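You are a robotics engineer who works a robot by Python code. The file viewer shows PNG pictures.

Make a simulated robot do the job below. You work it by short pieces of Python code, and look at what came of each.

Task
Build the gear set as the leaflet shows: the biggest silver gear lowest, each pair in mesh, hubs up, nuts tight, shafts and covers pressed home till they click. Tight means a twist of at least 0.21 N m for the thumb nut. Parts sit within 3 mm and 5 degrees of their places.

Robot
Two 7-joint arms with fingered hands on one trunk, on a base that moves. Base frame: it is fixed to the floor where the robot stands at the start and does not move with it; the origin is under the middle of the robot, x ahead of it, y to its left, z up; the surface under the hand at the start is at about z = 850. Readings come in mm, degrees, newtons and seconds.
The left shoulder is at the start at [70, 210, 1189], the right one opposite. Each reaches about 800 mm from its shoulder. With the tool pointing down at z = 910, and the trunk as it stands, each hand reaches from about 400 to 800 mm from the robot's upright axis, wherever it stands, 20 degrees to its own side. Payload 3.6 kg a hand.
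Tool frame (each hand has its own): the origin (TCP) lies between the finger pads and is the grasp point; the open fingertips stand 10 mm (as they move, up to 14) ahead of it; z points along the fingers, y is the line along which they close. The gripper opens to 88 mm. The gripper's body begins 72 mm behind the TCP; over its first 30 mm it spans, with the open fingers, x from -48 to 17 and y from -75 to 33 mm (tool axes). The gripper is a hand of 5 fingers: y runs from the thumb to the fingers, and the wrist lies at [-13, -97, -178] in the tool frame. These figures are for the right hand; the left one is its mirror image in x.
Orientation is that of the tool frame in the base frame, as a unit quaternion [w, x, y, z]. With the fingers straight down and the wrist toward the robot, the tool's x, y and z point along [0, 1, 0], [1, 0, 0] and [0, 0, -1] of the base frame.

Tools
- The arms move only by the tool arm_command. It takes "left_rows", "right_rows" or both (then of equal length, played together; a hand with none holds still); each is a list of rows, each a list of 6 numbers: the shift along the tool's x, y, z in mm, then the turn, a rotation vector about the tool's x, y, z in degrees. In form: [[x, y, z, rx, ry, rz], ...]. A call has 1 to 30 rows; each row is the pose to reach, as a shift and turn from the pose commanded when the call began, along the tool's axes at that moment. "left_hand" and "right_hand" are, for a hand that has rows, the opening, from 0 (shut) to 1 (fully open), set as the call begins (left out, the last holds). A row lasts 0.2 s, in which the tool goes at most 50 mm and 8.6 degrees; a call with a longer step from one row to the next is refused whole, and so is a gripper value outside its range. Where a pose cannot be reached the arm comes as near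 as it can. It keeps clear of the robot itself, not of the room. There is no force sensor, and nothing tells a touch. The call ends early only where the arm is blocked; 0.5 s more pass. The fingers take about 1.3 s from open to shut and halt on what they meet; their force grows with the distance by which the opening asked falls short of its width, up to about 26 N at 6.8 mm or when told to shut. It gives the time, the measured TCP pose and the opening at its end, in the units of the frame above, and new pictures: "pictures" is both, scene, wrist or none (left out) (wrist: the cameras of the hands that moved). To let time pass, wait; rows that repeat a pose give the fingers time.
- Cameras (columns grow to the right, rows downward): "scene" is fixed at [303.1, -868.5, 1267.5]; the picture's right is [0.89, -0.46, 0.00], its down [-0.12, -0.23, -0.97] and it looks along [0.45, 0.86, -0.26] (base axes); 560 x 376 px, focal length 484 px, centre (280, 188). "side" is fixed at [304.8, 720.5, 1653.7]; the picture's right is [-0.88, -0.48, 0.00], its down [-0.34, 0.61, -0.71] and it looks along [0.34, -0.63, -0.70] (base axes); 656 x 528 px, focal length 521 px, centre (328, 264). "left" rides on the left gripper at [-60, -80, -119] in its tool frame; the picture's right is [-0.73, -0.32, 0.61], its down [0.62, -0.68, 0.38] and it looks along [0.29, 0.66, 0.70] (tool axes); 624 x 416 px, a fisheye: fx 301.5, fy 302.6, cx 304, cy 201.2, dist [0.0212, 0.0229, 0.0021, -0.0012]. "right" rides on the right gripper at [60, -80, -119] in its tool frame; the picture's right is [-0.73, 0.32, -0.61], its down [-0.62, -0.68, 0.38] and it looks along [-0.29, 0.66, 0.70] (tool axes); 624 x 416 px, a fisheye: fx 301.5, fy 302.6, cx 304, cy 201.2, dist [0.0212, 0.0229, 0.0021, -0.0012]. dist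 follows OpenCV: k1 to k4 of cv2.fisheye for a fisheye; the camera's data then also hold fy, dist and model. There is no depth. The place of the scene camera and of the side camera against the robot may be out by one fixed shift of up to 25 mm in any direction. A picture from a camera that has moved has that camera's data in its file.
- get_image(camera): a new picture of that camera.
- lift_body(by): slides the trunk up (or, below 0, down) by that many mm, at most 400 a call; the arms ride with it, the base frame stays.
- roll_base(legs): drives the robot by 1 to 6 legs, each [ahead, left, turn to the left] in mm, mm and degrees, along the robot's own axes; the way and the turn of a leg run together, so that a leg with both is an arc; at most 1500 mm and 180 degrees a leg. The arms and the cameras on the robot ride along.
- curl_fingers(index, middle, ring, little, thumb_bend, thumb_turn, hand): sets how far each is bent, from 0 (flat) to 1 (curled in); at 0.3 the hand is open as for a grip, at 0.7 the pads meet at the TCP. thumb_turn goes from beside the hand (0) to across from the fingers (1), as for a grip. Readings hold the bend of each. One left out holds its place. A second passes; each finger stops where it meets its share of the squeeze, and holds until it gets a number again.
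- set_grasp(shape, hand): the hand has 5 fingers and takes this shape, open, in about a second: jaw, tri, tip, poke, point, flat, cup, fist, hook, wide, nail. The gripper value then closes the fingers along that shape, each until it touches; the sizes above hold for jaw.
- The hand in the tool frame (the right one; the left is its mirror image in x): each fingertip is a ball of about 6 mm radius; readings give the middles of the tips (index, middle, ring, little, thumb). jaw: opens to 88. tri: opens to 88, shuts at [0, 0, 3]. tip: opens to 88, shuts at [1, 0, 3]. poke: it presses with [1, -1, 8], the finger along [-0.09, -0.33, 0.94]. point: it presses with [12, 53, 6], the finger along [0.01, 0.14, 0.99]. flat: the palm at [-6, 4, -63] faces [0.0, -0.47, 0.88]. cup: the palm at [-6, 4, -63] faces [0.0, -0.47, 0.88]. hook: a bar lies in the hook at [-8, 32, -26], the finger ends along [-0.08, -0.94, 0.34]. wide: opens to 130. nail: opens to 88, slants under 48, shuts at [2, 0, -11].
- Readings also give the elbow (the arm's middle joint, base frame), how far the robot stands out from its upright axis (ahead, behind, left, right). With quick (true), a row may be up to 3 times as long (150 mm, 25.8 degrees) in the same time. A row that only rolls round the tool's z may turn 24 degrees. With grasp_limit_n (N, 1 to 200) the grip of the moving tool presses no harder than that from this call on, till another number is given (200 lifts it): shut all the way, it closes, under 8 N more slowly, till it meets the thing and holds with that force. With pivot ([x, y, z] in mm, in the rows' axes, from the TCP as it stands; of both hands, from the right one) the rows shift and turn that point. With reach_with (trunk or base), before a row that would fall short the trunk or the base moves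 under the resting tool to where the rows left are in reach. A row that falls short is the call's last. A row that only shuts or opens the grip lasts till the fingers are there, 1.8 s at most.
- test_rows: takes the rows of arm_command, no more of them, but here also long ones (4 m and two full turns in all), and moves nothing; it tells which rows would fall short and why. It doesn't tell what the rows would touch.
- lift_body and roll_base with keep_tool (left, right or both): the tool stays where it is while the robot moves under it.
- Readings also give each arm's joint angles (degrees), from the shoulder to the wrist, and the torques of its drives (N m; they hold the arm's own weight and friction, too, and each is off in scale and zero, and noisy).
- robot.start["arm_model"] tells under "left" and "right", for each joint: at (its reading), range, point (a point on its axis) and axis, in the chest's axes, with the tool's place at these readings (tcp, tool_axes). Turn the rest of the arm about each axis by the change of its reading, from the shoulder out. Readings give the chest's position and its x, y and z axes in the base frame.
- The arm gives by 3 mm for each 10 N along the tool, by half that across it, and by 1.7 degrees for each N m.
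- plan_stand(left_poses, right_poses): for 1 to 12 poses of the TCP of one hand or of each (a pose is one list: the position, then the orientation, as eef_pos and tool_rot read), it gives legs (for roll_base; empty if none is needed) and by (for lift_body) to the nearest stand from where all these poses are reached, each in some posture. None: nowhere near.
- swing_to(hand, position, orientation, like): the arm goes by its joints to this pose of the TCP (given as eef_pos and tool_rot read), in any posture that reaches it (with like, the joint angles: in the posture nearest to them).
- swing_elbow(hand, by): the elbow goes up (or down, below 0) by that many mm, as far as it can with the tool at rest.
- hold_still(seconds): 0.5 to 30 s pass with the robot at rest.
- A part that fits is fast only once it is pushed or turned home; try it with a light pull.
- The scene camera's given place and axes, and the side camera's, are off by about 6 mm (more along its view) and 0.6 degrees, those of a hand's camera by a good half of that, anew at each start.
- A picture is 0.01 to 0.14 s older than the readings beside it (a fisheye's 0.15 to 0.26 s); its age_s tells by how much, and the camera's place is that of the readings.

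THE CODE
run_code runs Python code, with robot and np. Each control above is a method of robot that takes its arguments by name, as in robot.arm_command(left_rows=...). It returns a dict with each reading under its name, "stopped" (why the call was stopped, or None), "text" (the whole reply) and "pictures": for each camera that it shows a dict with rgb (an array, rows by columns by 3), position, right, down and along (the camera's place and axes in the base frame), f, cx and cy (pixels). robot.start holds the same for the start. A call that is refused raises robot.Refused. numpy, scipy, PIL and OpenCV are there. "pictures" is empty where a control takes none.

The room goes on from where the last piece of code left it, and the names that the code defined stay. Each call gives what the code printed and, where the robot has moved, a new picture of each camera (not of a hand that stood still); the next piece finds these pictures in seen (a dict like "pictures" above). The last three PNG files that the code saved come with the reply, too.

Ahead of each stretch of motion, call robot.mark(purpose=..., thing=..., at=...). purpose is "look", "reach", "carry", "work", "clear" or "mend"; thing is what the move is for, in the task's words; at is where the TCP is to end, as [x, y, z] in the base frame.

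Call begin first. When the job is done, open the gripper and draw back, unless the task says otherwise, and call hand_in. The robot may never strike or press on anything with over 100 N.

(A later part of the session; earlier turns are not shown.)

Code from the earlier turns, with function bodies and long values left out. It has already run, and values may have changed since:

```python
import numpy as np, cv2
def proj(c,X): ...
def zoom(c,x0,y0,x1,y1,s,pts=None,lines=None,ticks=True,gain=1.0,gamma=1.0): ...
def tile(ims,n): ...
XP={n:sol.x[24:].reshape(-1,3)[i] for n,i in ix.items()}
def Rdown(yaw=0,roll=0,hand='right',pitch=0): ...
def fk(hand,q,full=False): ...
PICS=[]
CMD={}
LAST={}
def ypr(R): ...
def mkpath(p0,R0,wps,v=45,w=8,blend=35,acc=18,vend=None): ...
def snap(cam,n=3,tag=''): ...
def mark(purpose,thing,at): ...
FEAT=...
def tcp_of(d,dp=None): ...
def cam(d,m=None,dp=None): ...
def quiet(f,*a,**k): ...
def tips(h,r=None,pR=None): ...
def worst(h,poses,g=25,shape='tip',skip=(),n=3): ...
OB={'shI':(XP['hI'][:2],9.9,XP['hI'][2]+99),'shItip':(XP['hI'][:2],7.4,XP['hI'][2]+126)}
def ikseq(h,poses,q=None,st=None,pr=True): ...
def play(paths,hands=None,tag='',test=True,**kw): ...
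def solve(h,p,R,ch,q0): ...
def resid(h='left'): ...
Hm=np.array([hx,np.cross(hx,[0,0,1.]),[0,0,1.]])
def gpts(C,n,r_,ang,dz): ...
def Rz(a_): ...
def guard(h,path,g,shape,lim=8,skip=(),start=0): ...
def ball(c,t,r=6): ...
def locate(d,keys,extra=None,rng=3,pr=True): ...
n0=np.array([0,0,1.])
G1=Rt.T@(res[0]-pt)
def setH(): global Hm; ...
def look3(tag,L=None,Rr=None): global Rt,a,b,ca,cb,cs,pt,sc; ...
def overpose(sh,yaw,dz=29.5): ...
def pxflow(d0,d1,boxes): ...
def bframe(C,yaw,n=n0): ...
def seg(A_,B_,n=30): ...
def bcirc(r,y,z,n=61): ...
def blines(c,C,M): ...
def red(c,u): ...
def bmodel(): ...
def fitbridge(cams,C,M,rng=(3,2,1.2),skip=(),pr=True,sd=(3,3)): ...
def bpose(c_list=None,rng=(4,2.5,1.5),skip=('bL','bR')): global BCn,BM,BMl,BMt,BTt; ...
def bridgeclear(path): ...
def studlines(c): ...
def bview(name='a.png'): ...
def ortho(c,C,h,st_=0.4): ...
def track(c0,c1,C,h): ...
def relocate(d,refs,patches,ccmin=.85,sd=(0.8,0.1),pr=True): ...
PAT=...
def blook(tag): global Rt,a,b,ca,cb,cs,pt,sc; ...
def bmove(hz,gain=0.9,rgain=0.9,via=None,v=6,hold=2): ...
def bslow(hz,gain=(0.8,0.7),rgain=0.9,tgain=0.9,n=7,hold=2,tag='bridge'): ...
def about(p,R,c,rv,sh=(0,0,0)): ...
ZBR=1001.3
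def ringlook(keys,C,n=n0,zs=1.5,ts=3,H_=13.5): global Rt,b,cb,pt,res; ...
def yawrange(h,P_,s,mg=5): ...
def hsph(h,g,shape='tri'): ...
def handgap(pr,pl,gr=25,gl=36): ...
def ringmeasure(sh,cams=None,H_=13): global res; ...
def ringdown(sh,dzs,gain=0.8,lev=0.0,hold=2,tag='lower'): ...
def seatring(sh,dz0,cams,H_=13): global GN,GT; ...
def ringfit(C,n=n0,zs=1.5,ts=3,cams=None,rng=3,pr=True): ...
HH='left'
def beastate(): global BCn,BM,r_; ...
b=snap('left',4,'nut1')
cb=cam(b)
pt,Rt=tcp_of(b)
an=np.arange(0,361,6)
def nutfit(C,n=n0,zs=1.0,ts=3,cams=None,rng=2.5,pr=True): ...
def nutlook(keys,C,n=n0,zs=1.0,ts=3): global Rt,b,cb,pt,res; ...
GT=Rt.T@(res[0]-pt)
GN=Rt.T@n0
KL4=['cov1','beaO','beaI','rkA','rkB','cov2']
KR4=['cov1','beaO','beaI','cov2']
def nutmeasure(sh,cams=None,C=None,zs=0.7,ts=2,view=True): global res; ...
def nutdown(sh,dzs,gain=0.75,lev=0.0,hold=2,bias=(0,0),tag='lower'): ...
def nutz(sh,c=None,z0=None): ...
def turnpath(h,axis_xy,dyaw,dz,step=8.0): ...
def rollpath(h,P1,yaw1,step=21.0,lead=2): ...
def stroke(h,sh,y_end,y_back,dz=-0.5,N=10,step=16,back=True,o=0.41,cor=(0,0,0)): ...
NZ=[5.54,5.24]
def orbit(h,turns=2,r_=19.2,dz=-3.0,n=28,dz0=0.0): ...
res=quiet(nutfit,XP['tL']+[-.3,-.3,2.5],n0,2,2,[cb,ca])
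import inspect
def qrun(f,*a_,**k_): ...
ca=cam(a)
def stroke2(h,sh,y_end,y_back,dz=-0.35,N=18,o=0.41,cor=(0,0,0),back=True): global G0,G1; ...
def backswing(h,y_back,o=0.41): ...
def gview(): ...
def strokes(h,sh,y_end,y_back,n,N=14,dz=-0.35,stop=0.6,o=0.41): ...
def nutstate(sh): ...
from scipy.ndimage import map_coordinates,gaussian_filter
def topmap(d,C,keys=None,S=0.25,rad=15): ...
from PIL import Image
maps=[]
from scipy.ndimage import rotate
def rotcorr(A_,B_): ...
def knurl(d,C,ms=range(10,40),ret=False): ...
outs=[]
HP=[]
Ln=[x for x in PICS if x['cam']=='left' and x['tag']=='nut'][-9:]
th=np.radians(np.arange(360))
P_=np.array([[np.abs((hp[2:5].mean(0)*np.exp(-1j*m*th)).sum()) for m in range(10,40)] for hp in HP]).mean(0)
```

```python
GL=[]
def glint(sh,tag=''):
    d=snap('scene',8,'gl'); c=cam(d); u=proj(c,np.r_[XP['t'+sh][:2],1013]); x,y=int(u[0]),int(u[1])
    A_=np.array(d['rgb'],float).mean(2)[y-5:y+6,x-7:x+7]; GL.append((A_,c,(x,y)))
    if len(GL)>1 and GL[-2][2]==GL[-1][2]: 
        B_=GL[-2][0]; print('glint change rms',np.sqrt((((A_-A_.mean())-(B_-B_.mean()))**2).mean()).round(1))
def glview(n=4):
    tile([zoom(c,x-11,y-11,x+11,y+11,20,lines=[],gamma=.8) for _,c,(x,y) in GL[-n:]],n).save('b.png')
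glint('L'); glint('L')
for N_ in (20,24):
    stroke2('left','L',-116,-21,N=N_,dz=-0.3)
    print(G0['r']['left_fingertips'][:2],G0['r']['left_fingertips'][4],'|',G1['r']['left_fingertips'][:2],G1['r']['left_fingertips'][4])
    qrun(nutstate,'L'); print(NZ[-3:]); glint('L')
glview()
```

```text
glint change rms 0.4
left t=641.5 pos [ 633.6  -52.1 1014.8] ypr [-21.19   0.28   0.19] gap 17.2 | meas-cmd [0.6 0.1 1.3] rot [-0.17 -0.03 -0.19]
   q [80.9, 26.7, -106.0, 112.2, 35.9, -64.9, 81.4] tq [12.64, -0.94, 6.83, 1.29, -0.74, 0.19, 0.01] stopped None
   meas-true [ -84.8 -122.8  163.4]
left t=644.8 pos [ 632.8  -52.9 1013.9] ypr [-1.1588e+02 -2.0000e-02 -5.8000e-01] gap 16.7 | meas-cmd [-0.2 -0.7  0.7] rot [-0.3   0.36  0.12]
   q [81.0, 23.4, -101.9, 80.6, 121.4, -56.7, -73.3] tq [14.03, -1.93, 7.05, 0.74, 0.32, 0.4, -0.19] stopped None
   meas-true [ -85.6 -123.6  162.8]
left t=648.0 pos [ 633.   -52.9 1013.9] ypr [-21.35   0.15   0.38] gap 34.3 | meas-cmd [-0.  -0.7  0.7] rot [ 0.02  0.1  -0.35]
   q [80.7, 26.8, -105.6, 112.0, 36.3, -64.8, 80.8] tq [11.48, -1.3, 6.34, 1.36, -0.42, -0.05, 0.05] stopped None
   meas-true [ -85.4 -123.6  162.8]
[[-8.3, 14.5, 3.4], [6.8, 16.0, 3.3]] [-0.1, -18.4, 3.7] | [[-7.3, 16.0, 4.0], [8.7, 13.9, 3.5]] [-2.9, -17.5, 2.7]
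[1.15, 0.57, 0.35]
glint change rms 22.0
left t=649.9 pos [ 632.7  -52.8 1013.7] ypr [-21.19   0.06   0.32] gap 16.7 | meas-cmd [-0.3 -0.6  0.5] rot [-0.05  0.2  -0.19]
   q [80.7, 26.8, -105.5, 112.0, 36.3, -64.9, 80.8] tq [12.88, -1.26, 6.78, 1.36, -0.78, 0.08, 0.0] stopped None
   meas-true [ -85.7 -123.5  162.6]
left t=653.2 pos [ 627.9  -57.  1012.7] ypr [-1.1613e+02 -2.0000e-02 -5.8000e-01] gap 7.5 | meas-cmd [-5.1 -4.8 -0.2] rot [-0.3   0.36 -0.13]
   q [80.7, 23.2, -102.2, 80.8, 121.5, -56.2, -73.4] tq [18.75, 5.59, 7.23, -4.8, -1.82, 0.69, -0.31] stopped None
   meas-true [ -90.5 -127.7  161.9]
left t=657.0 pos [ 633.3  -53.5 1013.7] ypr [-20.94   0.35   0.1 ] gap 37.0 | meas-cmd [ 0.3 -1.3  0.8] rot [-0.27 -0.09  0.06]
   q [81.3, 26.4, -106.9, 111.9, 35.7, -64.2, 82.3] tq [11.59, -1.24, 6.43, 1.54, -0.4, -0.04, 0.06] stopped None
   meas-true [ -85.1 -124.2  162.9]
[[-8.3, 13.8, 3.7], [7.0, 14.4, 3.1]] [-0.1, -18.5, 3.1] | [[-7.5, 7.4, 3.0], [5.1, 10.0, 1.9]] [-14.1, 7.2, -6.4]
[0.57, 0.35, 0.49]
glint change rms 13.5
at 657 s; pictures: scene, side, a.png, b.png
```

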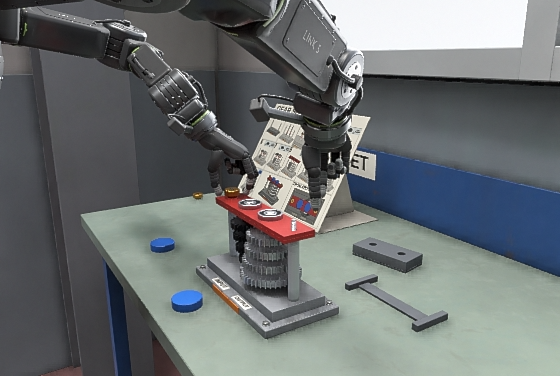

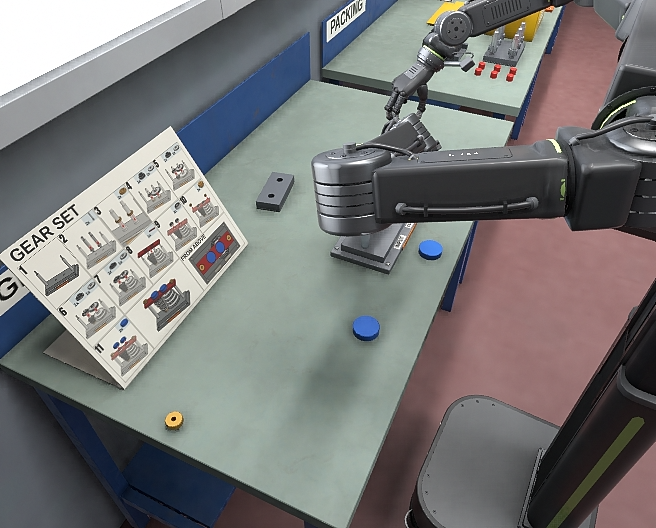

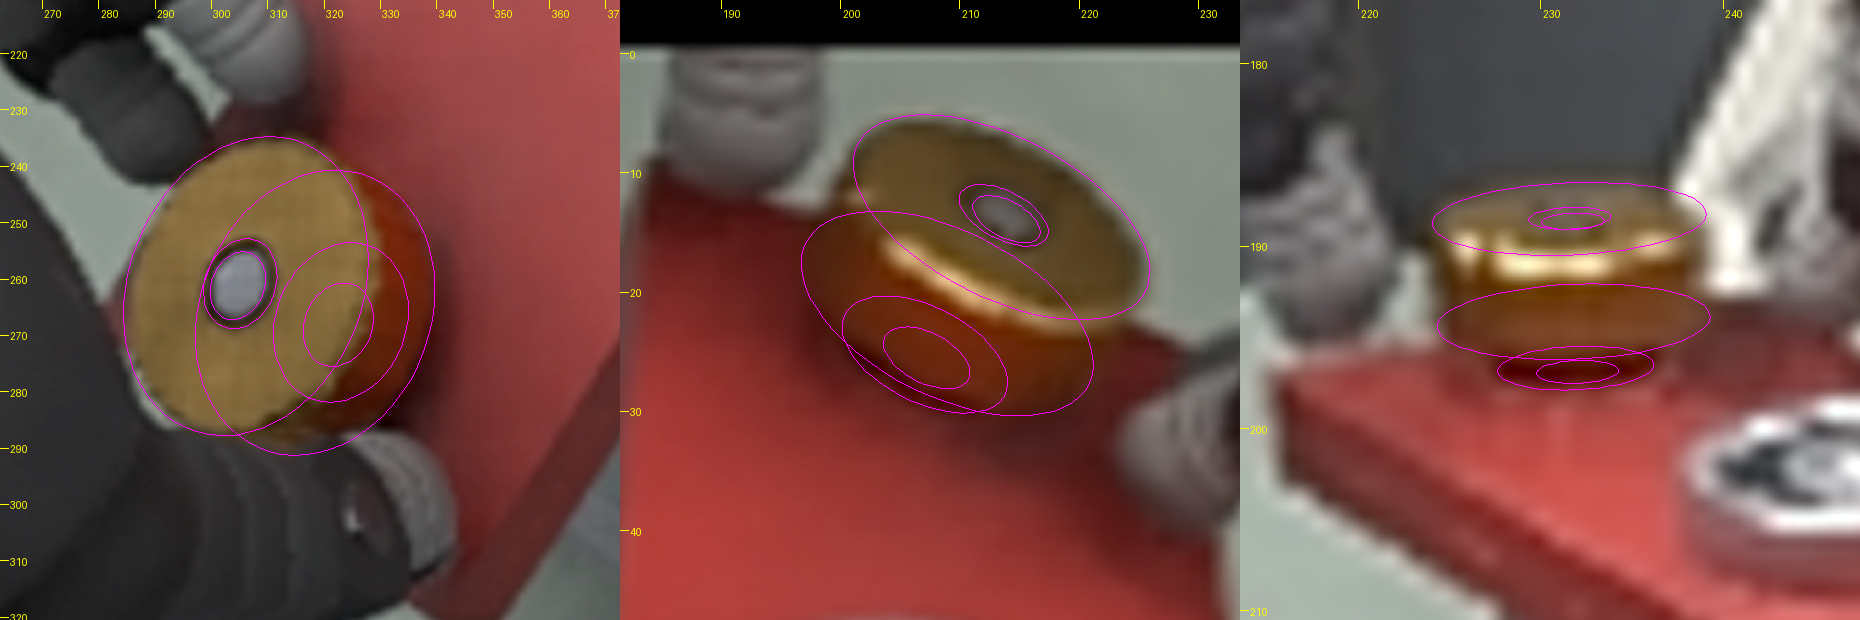

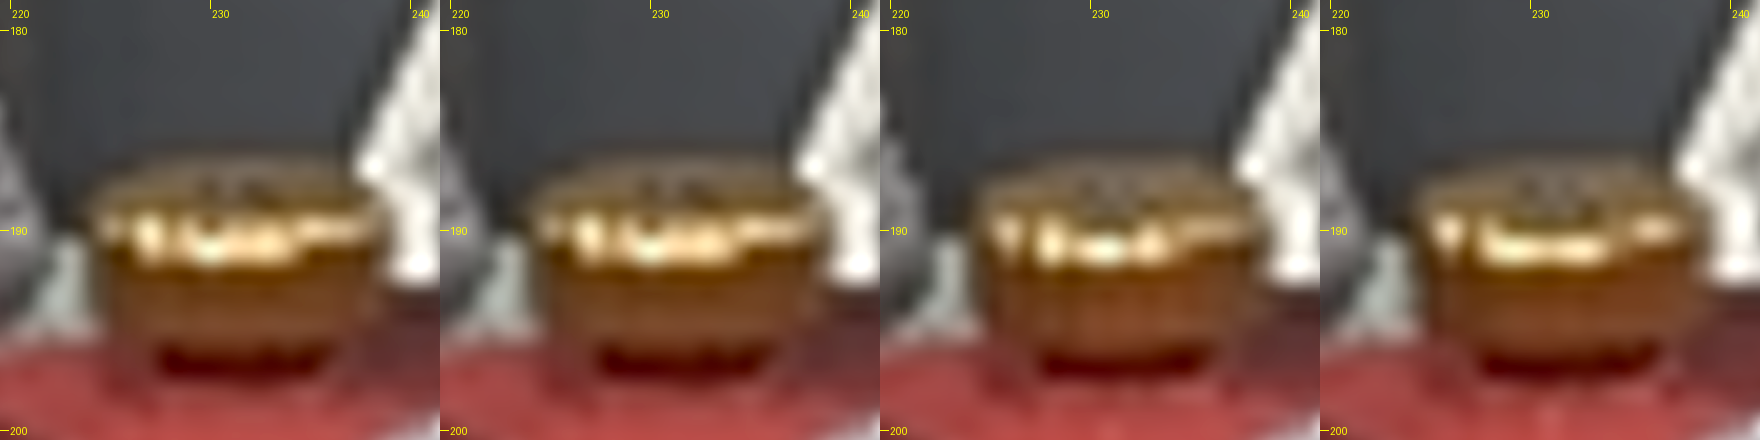

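```python
def twist(r,h):
    q=np.array(r[h+'_joint angles']); t,T,Pp,A=fk(h,q,True); A3=np.array(A[4:7]); rh=t-np.array(Pp[5]); rh/=np.linalg.norm(rh)
    Mw=np.linalg.solve(A3,np.array(r[h+'_joint torques'][4:7]))
    return float(rh@Mw/abs(rh[2]))   # >0: clockwise seen from above
for d in [x for x in PICS if x['cam']=='left' and x['tag'] in('g0','g1','nut')][-36:]:
    r_=d['r']; ft=r_['left_fingertips']
    print(d['tag'],r_['time'],round(twist(r_,'left'),3),'thumb',ft[4],'gap',r_['left_finger_gap'])
look3('chk',L=KL4,Rr=KR4)
sq=[d for d in PICS if d['cam']=='scene' and d['tag'] in('nut','chk')]
print(pxflow(sq[-8],sq[-1],[(195,262,290,335),(238,196,300,240),(240,235,300,290)]))
```

```text
g0 558.7 -0.029 thumb [0.5, -18.7, 1.9] gap 19.4
g1 562.0 0.034 thumb [-1.7, -19.2, 1.8] gap 18.6
nut 565.3 -0.048 thumb [-1.5, -25.6, 2.1] gap 37.6
g0 567.2 -0.015 thumb [0.4, -19.7, 2.1] gap 22.9
g1 570.4 0.067 thumb [-1.2, -18.4, 2.1] gap 20.0
nut 573.8 -0.063 thumb [-0.1, -25.2, 1.2] gap 36.4
g0 575.5 0.0 thumb [-0.1, -19.6, 3.2] gap 19.2
g1 578.7 0.092 thumb [-1.3, -17.8, 2.5] gap 19.8
nut 582.2 -0.054 thumb [0.2, -24.5, 3.0] gap 34.4
g0 583.9 -0.016 thumb [0.3, -18.7, 1.5] gap 18.3
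g1 587.1 0.1 thumb [-1.2, -17.7, 3.3] gap 19.0
nut 590.3 -0.067 thumb [-0.4, -25.0, 3.0] gap 36.5
g0 592.2 -0.037 thumb [-0.1, -19.2, 3.2] gap 20.6
g1 595.4 0.108 thumb [-1.0, -18.1, 2.1] gap 20.6
nut 598.6 -0.045 thumb [-0.4, -24.9, 3.1] gap 35.8
g0 600.3 -0.008 thumb [-0.4, -18.8, 3.6] gap 19.3
g1 603.6 0.102 thumb [-1.4, -18.3, 1.8] gap 20.0
nut 606.9 -0.052 thumb [0.4, -24.7, 2.5] gap 35.1
g0 608.6 0.01 thumb [0.3, -19.7, 2.5] gap 18.2
g1 611.8 0.079 thumb [-0.9, -18.5, 2.5] gap 18.8
nut 615.0 -0.043 thumb [-0.1, -25.5, 3.1] gap 35.0
g0 616.7 0.017 thumb [0.1, -19.6, 2.4] gap 18.8
g1 619.9 0.077 thumb [-1.1, -18.6, 2.9] gap 18.0
nut 623.2 -0.033 thumb [-0.2, -25.3, 2.9] gap 36.0
g0 624.9 -0.004 thumb [0.3, -19.2, 2.6] gap 20.4
g1 628.1 0.075 thumb [-1.3, -17.2, 2.2] gap 20.6
nut 631.5 0.019 thumb [-0.6, -25.3, 3.0] gap 35.4
g0 633.2 -0.027 thumb [-0.8, -18.2, 1.9] gap 21.6
g1 636.4 0.081 thumb [-0.8, -18.2, 1.9] gap 19.3
nut 639.7 -0.058 thumb [-1.2, -24.4, 3.0] gap 34.2
g0 641.5 0.06 thumb [-0.1, -18.4, 3.7] gap 17.2
g1 644.8 0.218 thumb [-2.9, -17.5, 2.7] gap 16.7
nut 648.0 -0.044 thumb [0.6, -25.3, 3.5] gap 34.3
g0 649.9 0.052 thumb [-0.1, -18.5, 3.1] gap 16.7
g1 653.2 0.024 thumb [-14.1, 7.2, -6.4] gap 7.5
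nut 657.0 -0.052 thumb [0.4, -24.6, 2.4] gap 37.0
locate right ['cov1', 'beaO', 'beaI', 'cov2'] dp [ 0.04 -0.61 -0.38  0.04 -0.01 -0.03] max res px 0.37 tcp [ 659.03 -305.98 1062.31] [5.483e+01 3.000e-02 4.000e-02]
locate left ['cov1', 'beaO', 'beaI', 'rkA', 'rkB'] dp [-0.96 -0.83  0.35  0.05 -0.13 -0.57] max res px 0.5 tcp [ 632.79  -54.61 1014.17] [-21.55   0.43   0.16]
[[0.009999999776482582, 0.0], [-0.019999999552965164, 0.019999999552965164], [0.009999999776482582, 0.019999999552965164]]
at 657 s; pictures: none, as the robot has not moved
```

```python
def tighten(h,N=26,steps=(8,5,5,4,4,4,4,4,4,4),goal=0.34,maxdef=6.5,cor=(0,0,0),close=True):
    if close:
        p0,R0=CMD[h]; qrun(play,{h:[(p0+np.array(cor),R0)]*3},{h:0.0},'close',grasp_limit_n=N)
        print('closed',round(twist(LAST,h),3),LAST[h+'_fingertips'],resid(h).round(1))
    for s in steps:
        p0,R0=CMD[h]; qrun(play,{h:[(p0,Rz(-s)@R0)]},None,'tight')
        tw=twist(LAST,h); ft=LAST[h+'_fingertips']
        print('yaw',round(ypr(CMD[h][1])[0],1),'twist',round(tw,3),'tips',ft[0],ft[1],ft[4],'resid',resid(h).round(1),LAST[h+'_joint torques'][4:])
        if tw>=goal or abs(ft[4][0])>maxdef: break
tighten('left')
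```

```text
closed 0.016 [[-8.1, 14.6, 2.7], [7.0, 15.3, 3.4], [21.2, -6.0, -52.4], [30.1, -6.8, -56.0], [-0.3, -19.1, 2.6]] [ 0.5 -0.5  0.4]
yaw -29.0 twist 0.121 tips [-8.1, 14.6, 2.7] [7.0, 15.3, 3.4] [-1.5, -18.0, 1.9] resid [1.5 0.4 0.6] [-0.34, 0.43, -0.03]
yaw -34.0 twist 0.075 tips [-6.1, 14.5, 3.7] [9.9, 14.1, 3.0] [-1.5, -18.0, 1.9] resid [ 0.2 -1.8  0.1] [-0.7, -0.12, -0.08]
yaw -39.0 twist 0.219 tips [-7.1, 15.0, 2.5] [9.9, 14.1, 3.0] [-2.1, -17.3, 2.8] resid [ 0.3 -0.2  0.7] [-0.55, 0.24, -0.16]
yaw -43.0 twist 0.298 tips [-7.1, 15.0, 2.5] [10.2, 12.3, 3.3] [-2.1, -17.3, 2.8] resid [ 0.5 -0.1  0.8] [-0.63, 0.6, -0.18]
yaw -47.0 twist 0.357 tips [-7.1, 15.0, 2.5] [10.2, 12.3, 3.3] [-0.7, -18.1, 1.4] resid [ 0.3 -0.2  0.7] [-0.69, 0.64, -0.24]
at 663 s; pictures: scene, left, side
```

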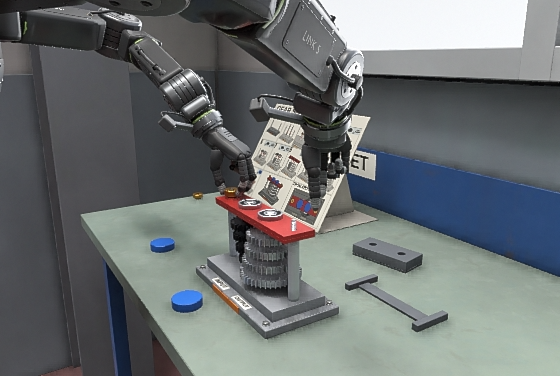

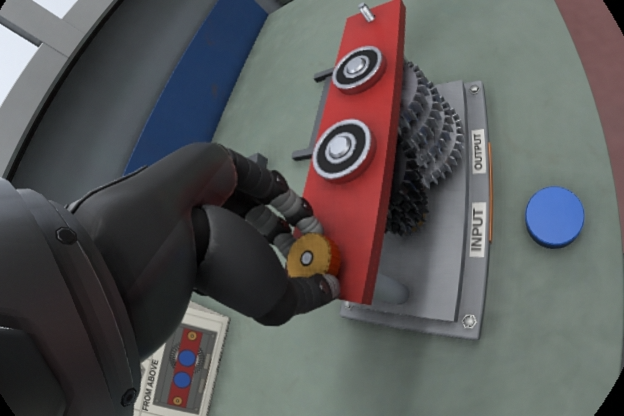

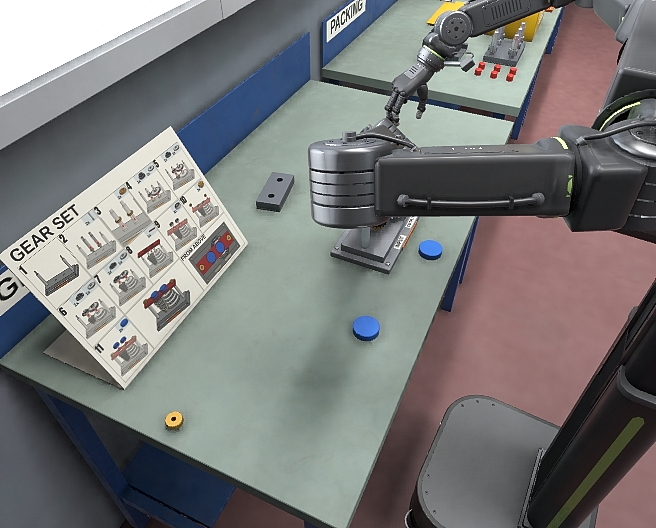

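```python
tighten('left',steps=(4,4),goal=0.42,maxdef=5.5,close=False)
```

```text
yaw -51.0 twist 0.029 tips [-6.0, 9.9, 3.1] [11.8, 8.7, 3.0] [11.7, 5.9, -7.2] resid [ 4.7 -4.3 -0.2] [1.37, -0.2, 0.05]
at 664 s; pictures: scene, left, side
```

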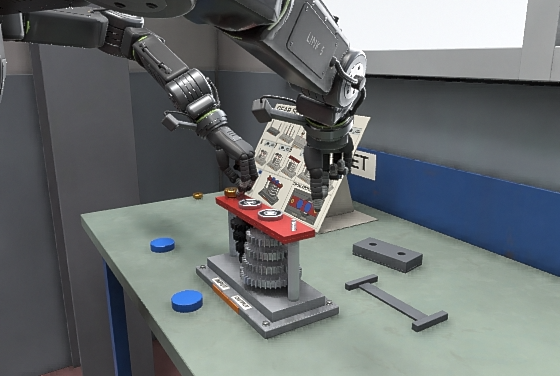

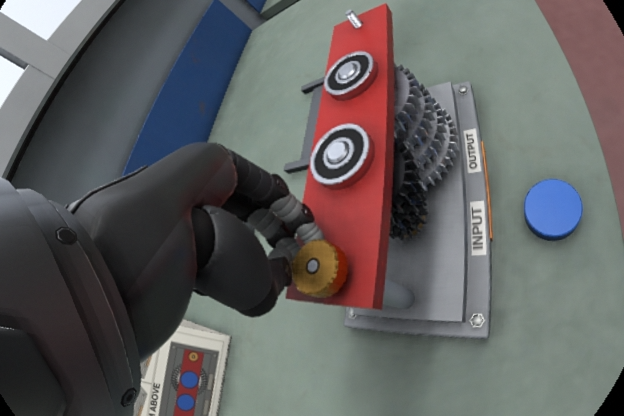

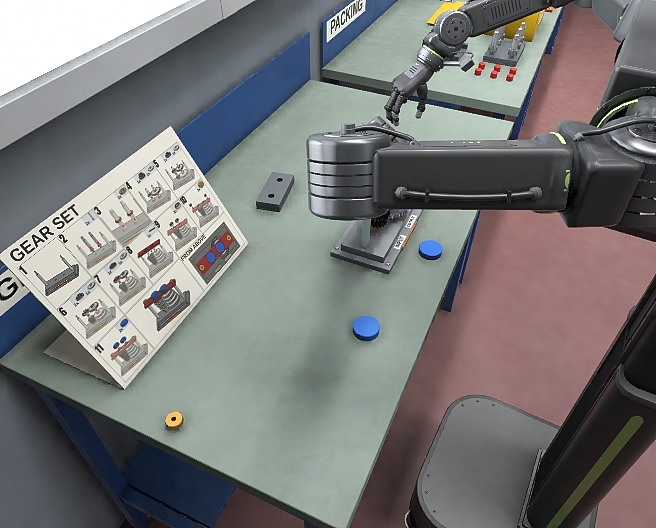

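```python
ch=np.array(LAST['chest position'])
print({k:(type(v).__name__, [np.round(x,1).tolist() if hasattr(x,'__len__') else x for x in v]) for k,v in list(OB.items())[-5:]})
print(XP['nut2'],XP['cov1'],XP['cov2'],KL4,KR4, [k for k in XP])
def yr2(h,P_,y0,q0,mg=6):
    out=[]
    for sg in(-1,1):
        q,e,m=solve(h,P_,Rdown(y0),ch,q0); y=y0
        while abs(y-y0)<200:
            q2,e,m=solve(h,P_,Rdown(y+sg*4),ch,q)
            if e>1 or m<mg: break
            q=q2; y+=sg*4
        out.append((y,q.round().tolist()))
    return out
print('left@R',yr2('left',np.r_[XP['tR'][:2],1020],-51,LAST['left_joint angles']))
print('right@R',yr2('right',np.r_[XP['tR'][:2],1020],55,LAST['right_joint angles']))
ikseq('right',[(np.array([690,-410,1055.]),Rdown(75))])
ikseq('left',[(np.array([640,0,1060.]),Rdown(-40)),(np.array([690,250,1000.]),Rdown(-10)),(np.array([733,462,900.]),Rdown(10)),(np.array([733,462,864.]),Rdown(10))])
print(handgap([(np.array([690,-410,1055.]),Rdown(75))],[(np.r_[XP['tR'][:2],1020],Rdown(-22))]),handgap([(np.array([690,-410,1055.]),Rdown(75))],[(np.r_[XP['tR'][:2],1020],Rdown(-108))]))
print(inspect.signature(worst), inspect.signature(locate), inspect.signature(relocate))
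```

```text
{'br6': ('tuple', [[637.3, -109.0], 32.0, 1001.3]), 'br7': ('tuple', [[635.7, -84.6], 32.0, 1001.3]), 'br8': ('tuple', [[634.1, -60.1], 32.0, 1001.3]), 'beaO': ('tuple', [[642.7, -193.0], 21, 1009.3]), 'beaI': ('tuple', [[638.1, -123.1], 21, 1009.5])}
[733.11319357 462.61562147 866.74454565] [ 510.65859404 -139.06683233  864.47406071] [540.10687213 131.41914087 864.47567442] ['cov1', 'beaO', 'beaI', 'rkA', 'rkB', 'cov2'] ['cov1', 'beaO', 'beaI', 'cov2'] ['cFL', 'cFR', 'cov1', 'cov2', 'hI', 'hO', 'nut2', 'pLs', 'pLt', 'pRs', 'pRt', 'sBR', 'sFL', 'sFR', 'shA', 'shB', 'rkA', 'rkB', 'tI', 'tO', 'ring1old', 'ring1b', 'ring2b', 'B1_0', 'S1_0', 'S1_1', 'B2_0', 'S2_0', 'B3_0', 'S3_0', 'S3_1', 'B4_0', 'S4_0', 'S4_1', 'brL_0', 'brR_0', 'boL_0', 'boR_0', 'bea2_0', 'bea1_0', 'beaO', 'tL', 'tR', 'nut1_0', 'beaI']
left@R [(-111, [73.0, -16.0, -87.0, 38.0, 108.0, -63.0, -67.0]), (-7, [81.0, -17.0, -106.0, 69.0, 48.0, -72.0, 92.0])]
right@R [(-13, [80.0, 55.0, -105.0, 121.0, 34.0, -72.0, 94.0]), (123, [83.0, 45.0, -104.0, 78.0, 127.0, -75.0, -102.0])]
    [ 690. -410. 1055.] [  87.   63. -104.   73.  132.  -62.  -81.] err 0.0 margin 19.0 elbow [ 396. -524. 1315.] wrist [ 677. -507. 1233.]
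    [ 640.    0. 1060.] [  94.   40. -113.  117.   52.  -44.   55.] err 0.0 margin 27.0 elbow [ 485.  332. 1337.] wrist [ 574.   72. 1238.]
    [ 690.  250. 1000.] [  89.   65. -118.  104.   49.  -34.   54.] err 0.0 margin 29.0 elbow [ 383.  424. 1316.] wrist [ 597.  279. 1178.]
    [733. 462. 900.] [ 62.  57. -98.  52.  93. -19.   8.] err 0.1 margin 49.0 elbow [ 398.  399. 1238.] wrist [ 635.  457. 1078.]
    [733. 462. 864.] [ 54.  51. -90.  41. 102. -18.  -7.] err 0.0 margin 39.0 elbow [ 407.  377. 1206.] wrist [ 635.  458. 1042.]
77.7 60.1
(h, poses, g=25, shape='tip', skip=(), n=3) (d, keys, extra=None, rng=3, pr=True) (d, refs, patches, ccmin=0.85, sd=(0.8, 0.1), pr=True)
at 664 s; pictures: none, as the robot has not moved
```

```python
mark('clear','thumb nut on the left stud',[633,-52,1050])
OB['nut1']=(np.array([633.2,-53.7]),14.2,1017.6)
pl0,Rl0=CMD['left']; pr0,Rr0=CMD['right']
play({'left':[(pl0,Rl0)]*2},{'left':0.5},'open')
N2=XP['nut2'].copy()
pl=mkpath(pl0,Rl0,[(pl0+[0,0,42],Rl0),(np.r_[665,120,1050],Rdown(-28)),(np.r_[N2[:2],935],Rdown(10)),(np.r_[N2[:2],886],Rdown(10))],v=45,w=8,blend=30)
pr=mkpath(pr0,Rr0,[(np.array([690,-410,1055.]),Rdown(75))],v=25,w=5)
pr=pr+[pr[-1]]*(len(pl)-len(pr))
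print(len(pl),len(pr)); guard('left',pl,31,'tri',lim=3,start=1); guard('right',pr,31,'tri')
mark('reach','second thumb nut',[*N2[:2],864])
play({'left':pl+[pl[-1]]*2,'right':pr+[pr[-1]]*2},None,'to nut2')
```

```text
left t=665.5 pos [ 633.2  -53.6 1014.5] ypr [-50.99   0.29   0.22] gap 45.0 | meas-cmd [ 0.2 -1.4  1.6] rot [0.03 0.12 0.01]
   q [88.8, 29.7, -114.3, 108.3, 50.5, -37.5, 49.0] tq [12.17, -0.85, 6.09, 0.84, -0.17, 0.29, 0.0] stopped None
   meas-true [ -85.2 -124.3  163.7]
16 16
clear [('table', np.float64(23.8), 14, [-0.0, -31.0, 3.0]), ('nut1', np.float64(27.8), 0, [-7.0, 31.0, 3.0]), ('studL', np.float64(31.7), 0, [-7.0, 31.0, 3.0]), ('br7', np.float64(43.1), 0, [-7.0, 31.0, 3.0])]
clear [('studR', np.float64(48.6), 0, [7.0, 31.0, 3.0]), ('br0', np.float64(52.3), 0, [7.0, 31.0, 3.0]), ('br1', np.float64(60.9), 0, [7.0, 31.0, 3.0]), ('postR', np.float64(69.9), 0, [7.0, 31.0, 3.0])]
left t=670.1 pos [733.5 461.6 886.6] ypr [10.14 -0.32 -0.03] gap 44.5 | meas-cmd [ 0.4 -1.   0.6] rot [-0.03  0.32  0.14]
   q [66.9, 54.6, -111.0, 49.2, 104.8, -14.5, 3.8] tq [11.4, 3.96, 3.8, -0.8, -0.12, 0.39, 0.06] stopped None
right t=670.1 pos [ 689.  -409.1 1055.2] ypr [74.94  0.5   0.28] gap 50.4 | meas-cmd [-1.   0.9  0.2] rot [ 0.28 -0.5  -0.06]
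   q [88.3, 62.6, -106.2, 72.1, 133.6, -61.8, -82.0] tq [11.86, 0.98, 5.6, -0.45, 0.46, 0.03, -0.03] stopped None
   meas-true [ -85.1 -128.4  142.8]
   meas-true [-22.6 -17.3  45.1]
at 670 s; pictures: scene, right, left, side
```

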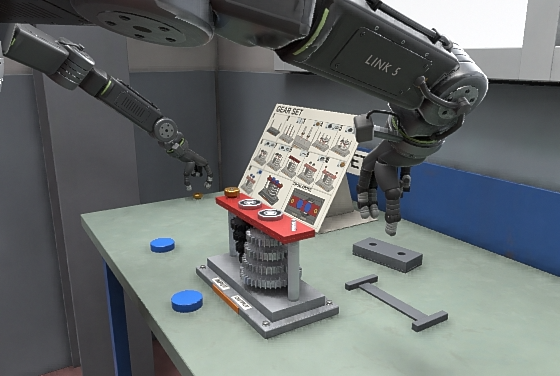

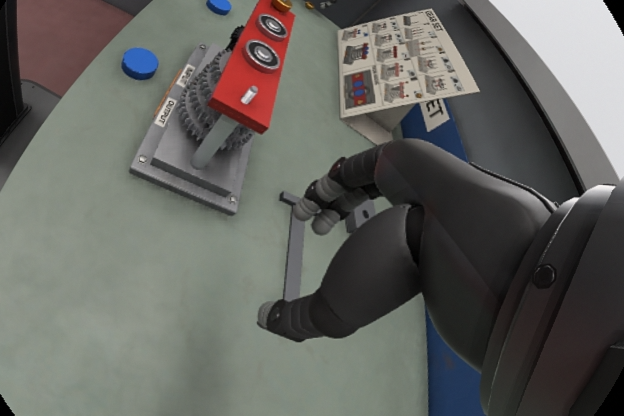

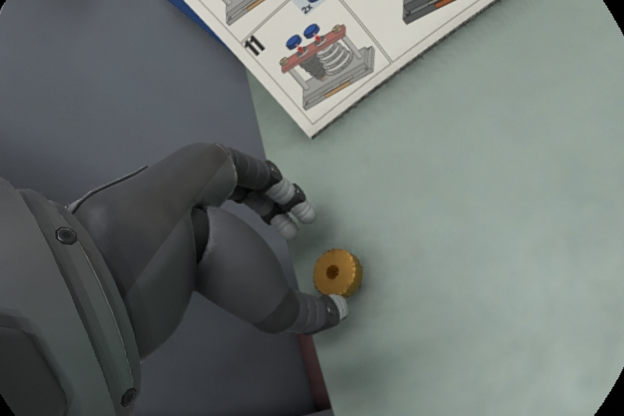

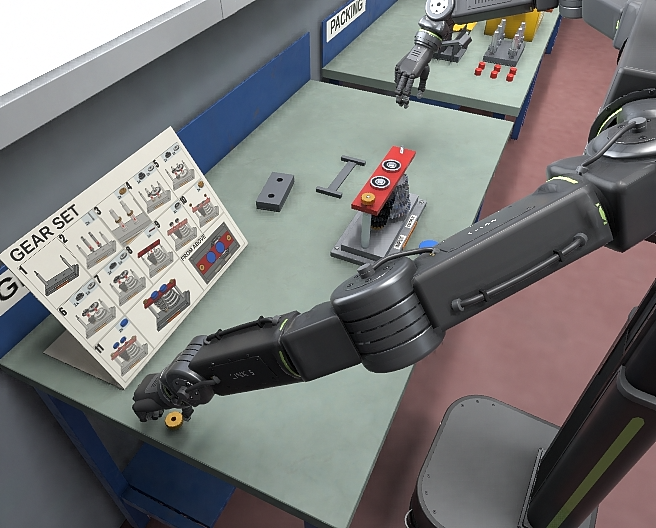

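```python
def nutlook0(C,n=n0,zs=0.4,ts=1):
    global b,cb,pt,Rt,res
    b=snap(HH,4,'nut2')
    try: locate(b,[])
    except Exception as e: print('no locate',e)
    cb=cam(b); pt,Rt=tcp_of(b); setH()
    res=nutfit(C,n,zs,ts,rng=4); T=tips(HH,pR=(pt,Rt))
    print('tcp',pt.round(2),'in tool',(Rt.T@(res[0]-pt)).round(2),'tips (r,x,under top)',[(round(float(np.hypot(*t[:2])),1),round(float(Hm[0]@t),1),round(float(-t@res[1]),1)) for t in (T-res[0])[[0,1,4]]],'gap',LAST[HH+'_finger_gap'])
    u=proj(cb,res[0]-[0,0,6]); h=60
    zoom(cb,int(u[0])-h,int(u[1])-h,int(u[0])+h,int(u[1])+h,6,lines=[proj(cb,gpts(res[0],res[1],r,an,dz)) for r,dz in((4.2,0),(14,0),(14,-11))]+[ball(cb,t) for t in T[[0,1,4]]],gamma=.8).save('a.png')
nutlook0(N2)
print(GT,GN)
```

```text
locate left ['nut2'] dp [ 0.18  0.46  0.31  0.01 -0.   -0.  ] max res px 0.1 tcp [734.07 462.11 887.38] [10.17 -0.32  0.03]
part [733.21 462.69 866.48] tilt [0.39 0.32] inliers [71, 37, 28] bias [ 0.04 -0.31 -0.04]
tcp [734.07 462.11 887.38] in tool [ 0.69 -0.63 20.91] tips (r,x,under top) [(29.7, -7.1, -17.6), (29.5, 7.1, -17.6), (28.4, -1.2, -19.3)] gap 44.5
[ 0.92371995  1.11666789 -3.69551562] [ 3.81789198e-04 -2.36171556e-03 -9.99997138e-01]
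at 670 s; pictures: a.png
```

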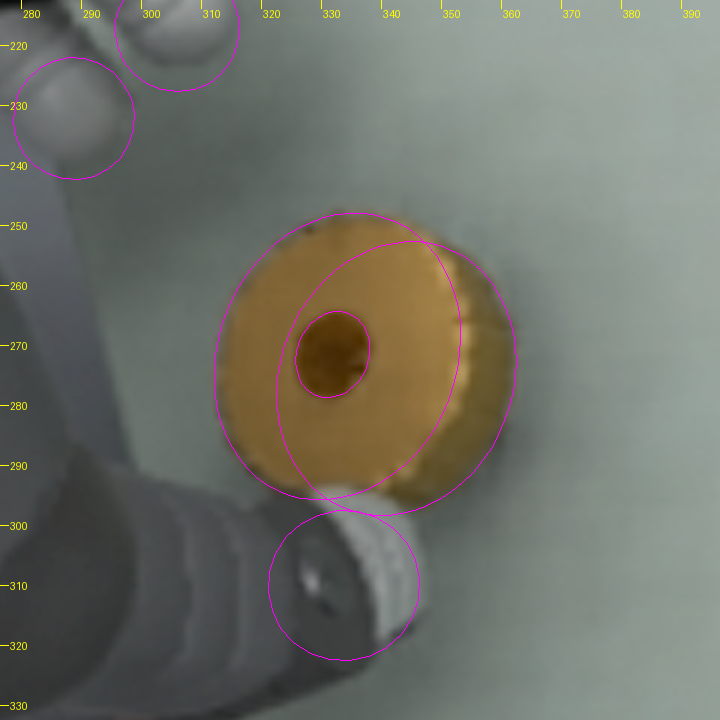

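```python
p0,R0=CMD['left']; dlt=Rt@(Rt.T@(res[0]-pt)-np.array([0.5,0,-3.1]))
print(dlt)
path=[(p0+np.r_[dlt[:2]*min(1,2*s),dlt[2]*s],R0) for s in(0.25,0.6,0.88,1)]
play({'left':path},{'left':0.43},'down')
p0,R0=CMD['left']
play({'left':[(p0,R0)]*4},{'left':0.0},'close',grasp_limit_n=8)
nutlook0(res[0])
```

```text
[ -0.78390356   0.09247589 -24.00126315]
left t=671.4 pos [732.9 460.9 862.2] ypr [10.14 -0.32 -0.03] gap 38.9 | meas-cmd [ 0.6 -1.8  0.2] rot [-0.03  0.32  0.14]
   q [59.8, 51.0, -102.9, 42.0, 110.9, -14.9, -6.4] tq [10.62, 4.13, 3.91, -1.13, 0.04, 0.41, -0.01] stopped None
   meas-true [ -83.6 -130.4  142.3]
left t=673.4 pos [732.9 460.9 861.8] ypr [10.14 -0.32 -0.03] gap 21.1 | meas-cmd [ 0.6 -1.8 -0.2] rot [-0.03  0.32  0.14]
   q [59.7, 51.0, -102.9, 42.0, 110.8, -14.8, -6.4] tq [11.25, 4.71, 3.77, -0.82, -0.01, 0.4, 0.04] stopped None
   meas-true [ -83.6 -130.4  141.9]
locate left ['nut2'] dp [-0.36  0.43  0.06 -0.   -0.    0.  ] max res px 0.07 tcp [732.83 460.71 861.49] [10.09 -0.32 -0.05]
part [733.7  463.23 865.78] tilt [-0.08  2.22] inliers [70, 21, 21] bias [ 0.1  -0.2  -0.03]
tcp [732.83 460.71 861.49] in tool [ 2.33  1.27 -4.29] tips (r,x,under top) [(16.7, -9.2, 7.7), (16.7, 5.1, 6.8), (20.1, -2.5, 6.4)] gap 21.1
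at 673 s; pictures: scene, left, side, a.png
```

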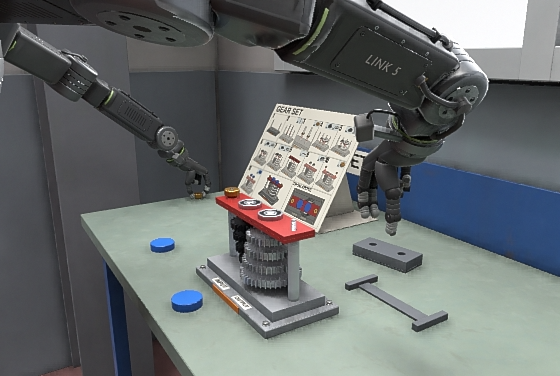

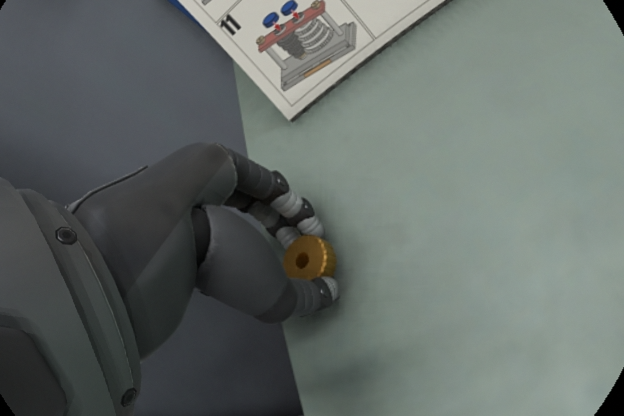

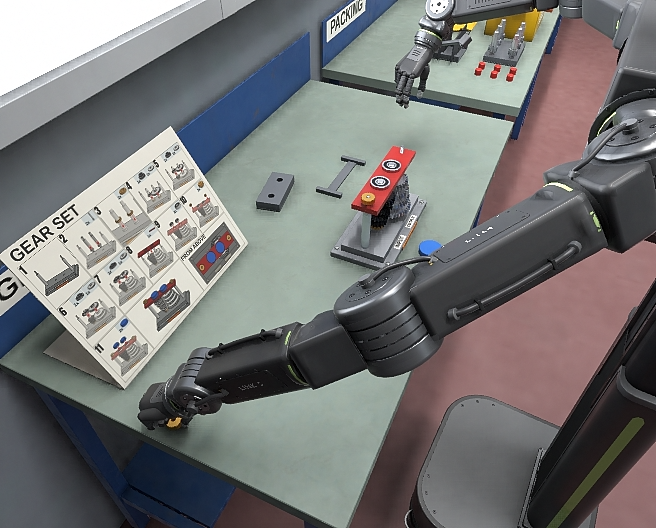

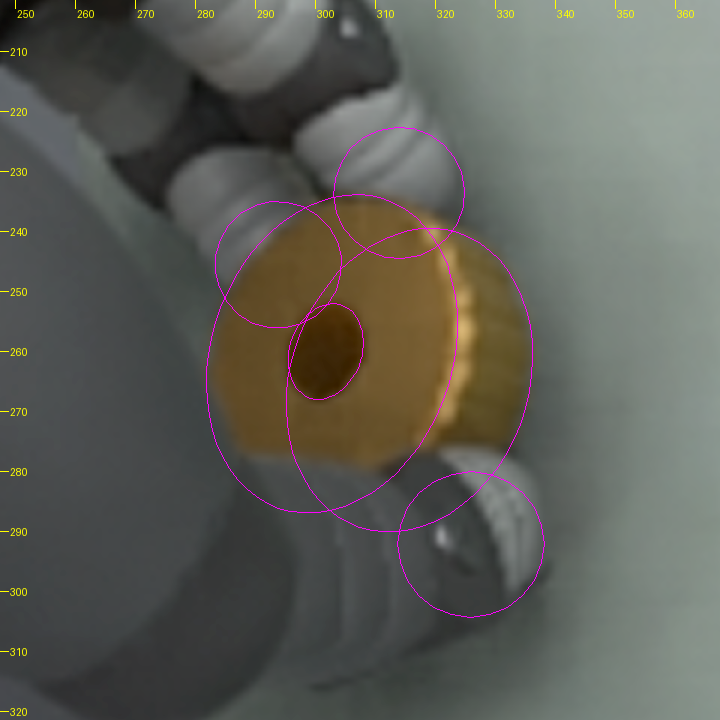

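```python
GT=np.array([1.6,0.9,-4.6]); GN=np.array([0,0,-1.0])
PT,RT=overpose('R',-25,dz=22.5); print(PT,ypr(RT))
p0,R0=CMD['left']
pl=[(p0+[0,0,4],R0),(p0+[0,0,12],R0)]+mkpath(p0+[0,0,12],R0,[(p0+[-5,-10,90],R0),(np.r_[665,120,1065],Rdown(-20)),(np.r_[650,-150,1068],Rdown(-25)),(PT+[0,0,26],RT),(PT,RT)],v=45,w=8,blend=30)
print(len(pl)); guard('left',pl,17,'tri',start=2); print(handgap([CMD['right']]*len(pl),pl))
ikseq('left',pl[3::4]+[pl[-1]])
mark('carry','second thumb nut',PT)
play({'left':pl+[pl[-1]]*2},None,'carry nut2')
XP.pop('nut2',None); PAT.pop('nut2',None)
look3('nut2',L=KL4,Rr=KR4)
nutmeasure('R',[cb,ca],zs=2)
```

```text
[ 645.75433203 -263.62702544 1035.28672907] [-25.   0.   0.]
23
clear [('studR', np.float64(13.7), 20, [7.0, 17.0, 3.0]), ('br0', np.float64(24.5), 20, [-0.0, -17.0, 3.0]), ('br1', np.float64(24.5), 20, [-0.0, -17.0, 3.0]), ('table', np.float64(29.1), 0, [-0.0, -17.0, 3.0])]
70.8
    [729. 456. 926.] [  71.   61. -108.   60.   85.  -19.   21.] err 0.0 margin 39.0 elbow [ 390.  415. 1265.] wrist [ 631.  452. 1104.]
    [701. 315. 999.] [  76.   69. -101.   97.   54.  -36.   45.] err 0.0 margin 45.0 elbow [ 359.  438. 1294.] wrist [ 605.  332. 1177.]
    [ 671.  152. 1054.] [ 81.  60. -99. 115.  50. -51.  53.] err 0.0 margin 29.0 elbow [ 403.  413. 1301.] wrist [ 582.  193. 1232.]
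    [ 657.  -20. 1067.] [ 81.  34. -96. 113.  45. -65.  68.] err 0.0 margin 16.0 elbow [ 496.  308. 1287.] wrist [ 573.   29. 1244.]
    [ 648. -194. 1065.] [ 80.   3. -95.  91.  45. -70.  72.] err 0.0 margin 11.0 elbow [ 531.  147. 1276.] wrist [ 566. -141. 1243.]
    [ 646. -264. 1035.] [ 76. -11. -97.  73.  43. -67.  71.] err 0.0 margin 12.0 elbow [ 515.   74. 1258.] wrist [ 563. -211. 1213.]
left t=679.6 pos [ 646.9 -266.8 1035.2] ypr [-25.16   0.1    0.06] gap 21.0 | meas-cmd [ 1.1 -3.2 -0.1] rot [ 0.06 -0.1  -0.16]
   q [76.0, -10.4, -95.7, 74.5, 42.4, -67.8, 70.4] tq [12.52, -2.41, 6.22, 1.9, -0.46, 0.13, -0.02] stopped None
   meas-true [ -82.5 -125.2  172.9]
locate right ['cov1'] dp [-0.44 -0.17 -0.06 -0.03  0.04  0.12] max res px 0.22 tcp [ 688.89 -412.17 1054.3 ] [75.03  0.15 -0.12]
locate left ['beaO'] dp [-1.21  0.1  -0.37 -0.01  0.01  0.03] max res px 0.1 tcp [ 645.92 -266.39 1034.64] [-25.09   0.1    0.08]
part [ 648.32 -264.61 1038.88] tilt [0.54 1.57] inliers [72, 24, 8, 72, 29, 7] bias [ 0.02 -0.33  0.03 -0.04 -0.07  0.72]
top [ 1.08 -2.05 21.49] bottom [ 0.93 -2.49  5.5 ] tilt [0.54 1.57] in tool [ 2.64  1.42 -4.23] resid [ 1.1 -3.2 -0.1]
at 680 s; pictures: scene, left, side, a.png
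```

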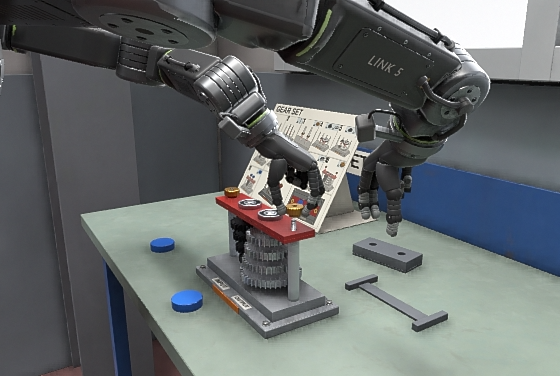

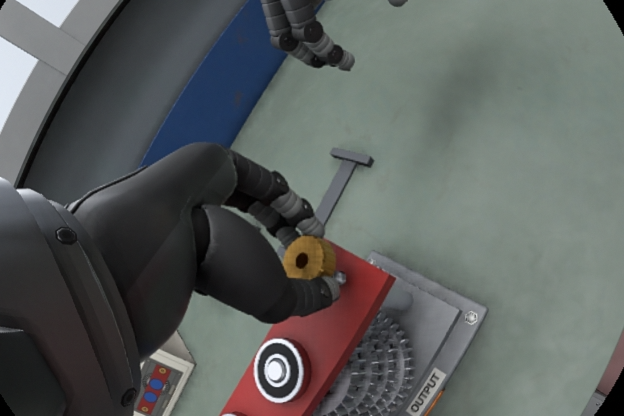

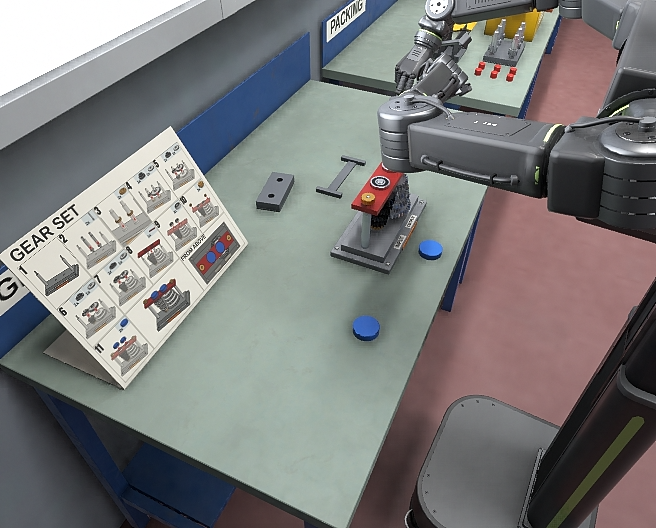

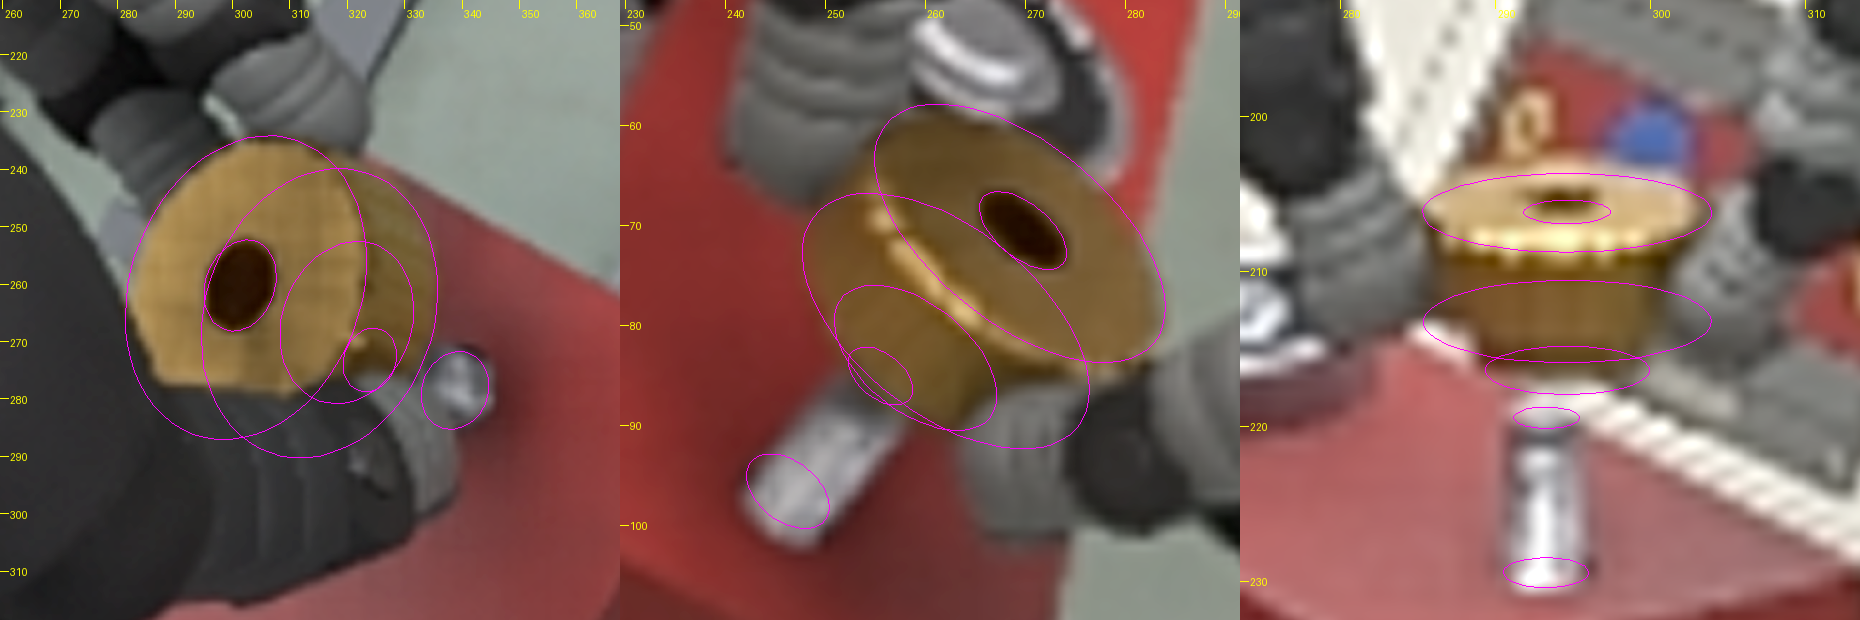

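```python
tR=XP['tR']
def studlines(c,sh):
    t=XP['t'+sh]; v=t-np.array(c['position']); s=np.cross(v,n0); s/=np.linalg.norm(s)
    return [proj(c,np.array([t+sg*4*s-[0,0,z] for z in(1,8,16.1)])) for sg in(-1,1)]+[proj(c,gpts(np.r_[t[:2],ZBR],n0,4.0,an,0))]
ims=[]
for c,h in((cb,22),(ca,20)):
    u=proj(c,tR-[0,0,11])
    ims.append(zoom(c,int(u[0])-h,int(u[1])-h,int(u[0])+h,int(u[1])+h,450/h,lines=studlines(c,'R'),gamma=.8))
tile(ims,2).save('a.png')
ls=[proj(ca,gpts(XP[k],n0,r_,an,0)) for k,r_ in(('cov1',26),('sFR',4),('sBR',4),('cFR',1),('beaO',20.7),('rkA',2),('rkB',2))]
zoom(ca,100,0,380,240,5,lines=ls,gamma=.8).save('b.png')
print(FEAT)
```

```text
{'hI': (7.7, 1, 'g'), 'hO': (7.7, 1, 'g'), 'ring1': (10, 1, 'brass'), 'ring2': (10, 1, 'brass'), 'brL': (4.5, 1, 'R'), 'brR': (4.5, 1, 'R'), 'boL': (11, 1, 'R'), 'boR': (11, 1, 'R'), 'cov1': (25.7, -1, 'B'), 'cov2': (25.7, -1, 'B'), 'nut1': (4, 1, 'R'), 'nut2': (4, 1, 'R'), 'bea1': (17.5, 1, 'g'), 'bea2': (17.5, 1, 'g'), 'S1': (10, 1, 'log'), 'S2': (10, 1, 'log'), 'S3': (10, 1, 'log'), 'S4': (10, 1, 'log'), 'B1': (10, 1, 'log'), 'B2': (10, 1, 'log'), 'B3': (10, 1, 'log'), 'B4': (10, 1, 'log'), 'rkA': (7.7, 1, 'g'), 'rkB': (7.7, 1, 'g'), 'tI': (6, -1, 'g'), 'pRs': (9, -1, 'g'), 'pLs': (9, -1, 'g'), 'tO': (6, -1, 'g'), 'beaO': (17.5, 1, 'g'), 'beaI': (17.5, 1, 'g')}
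at 680 s; pictures: a.png, b.png
```

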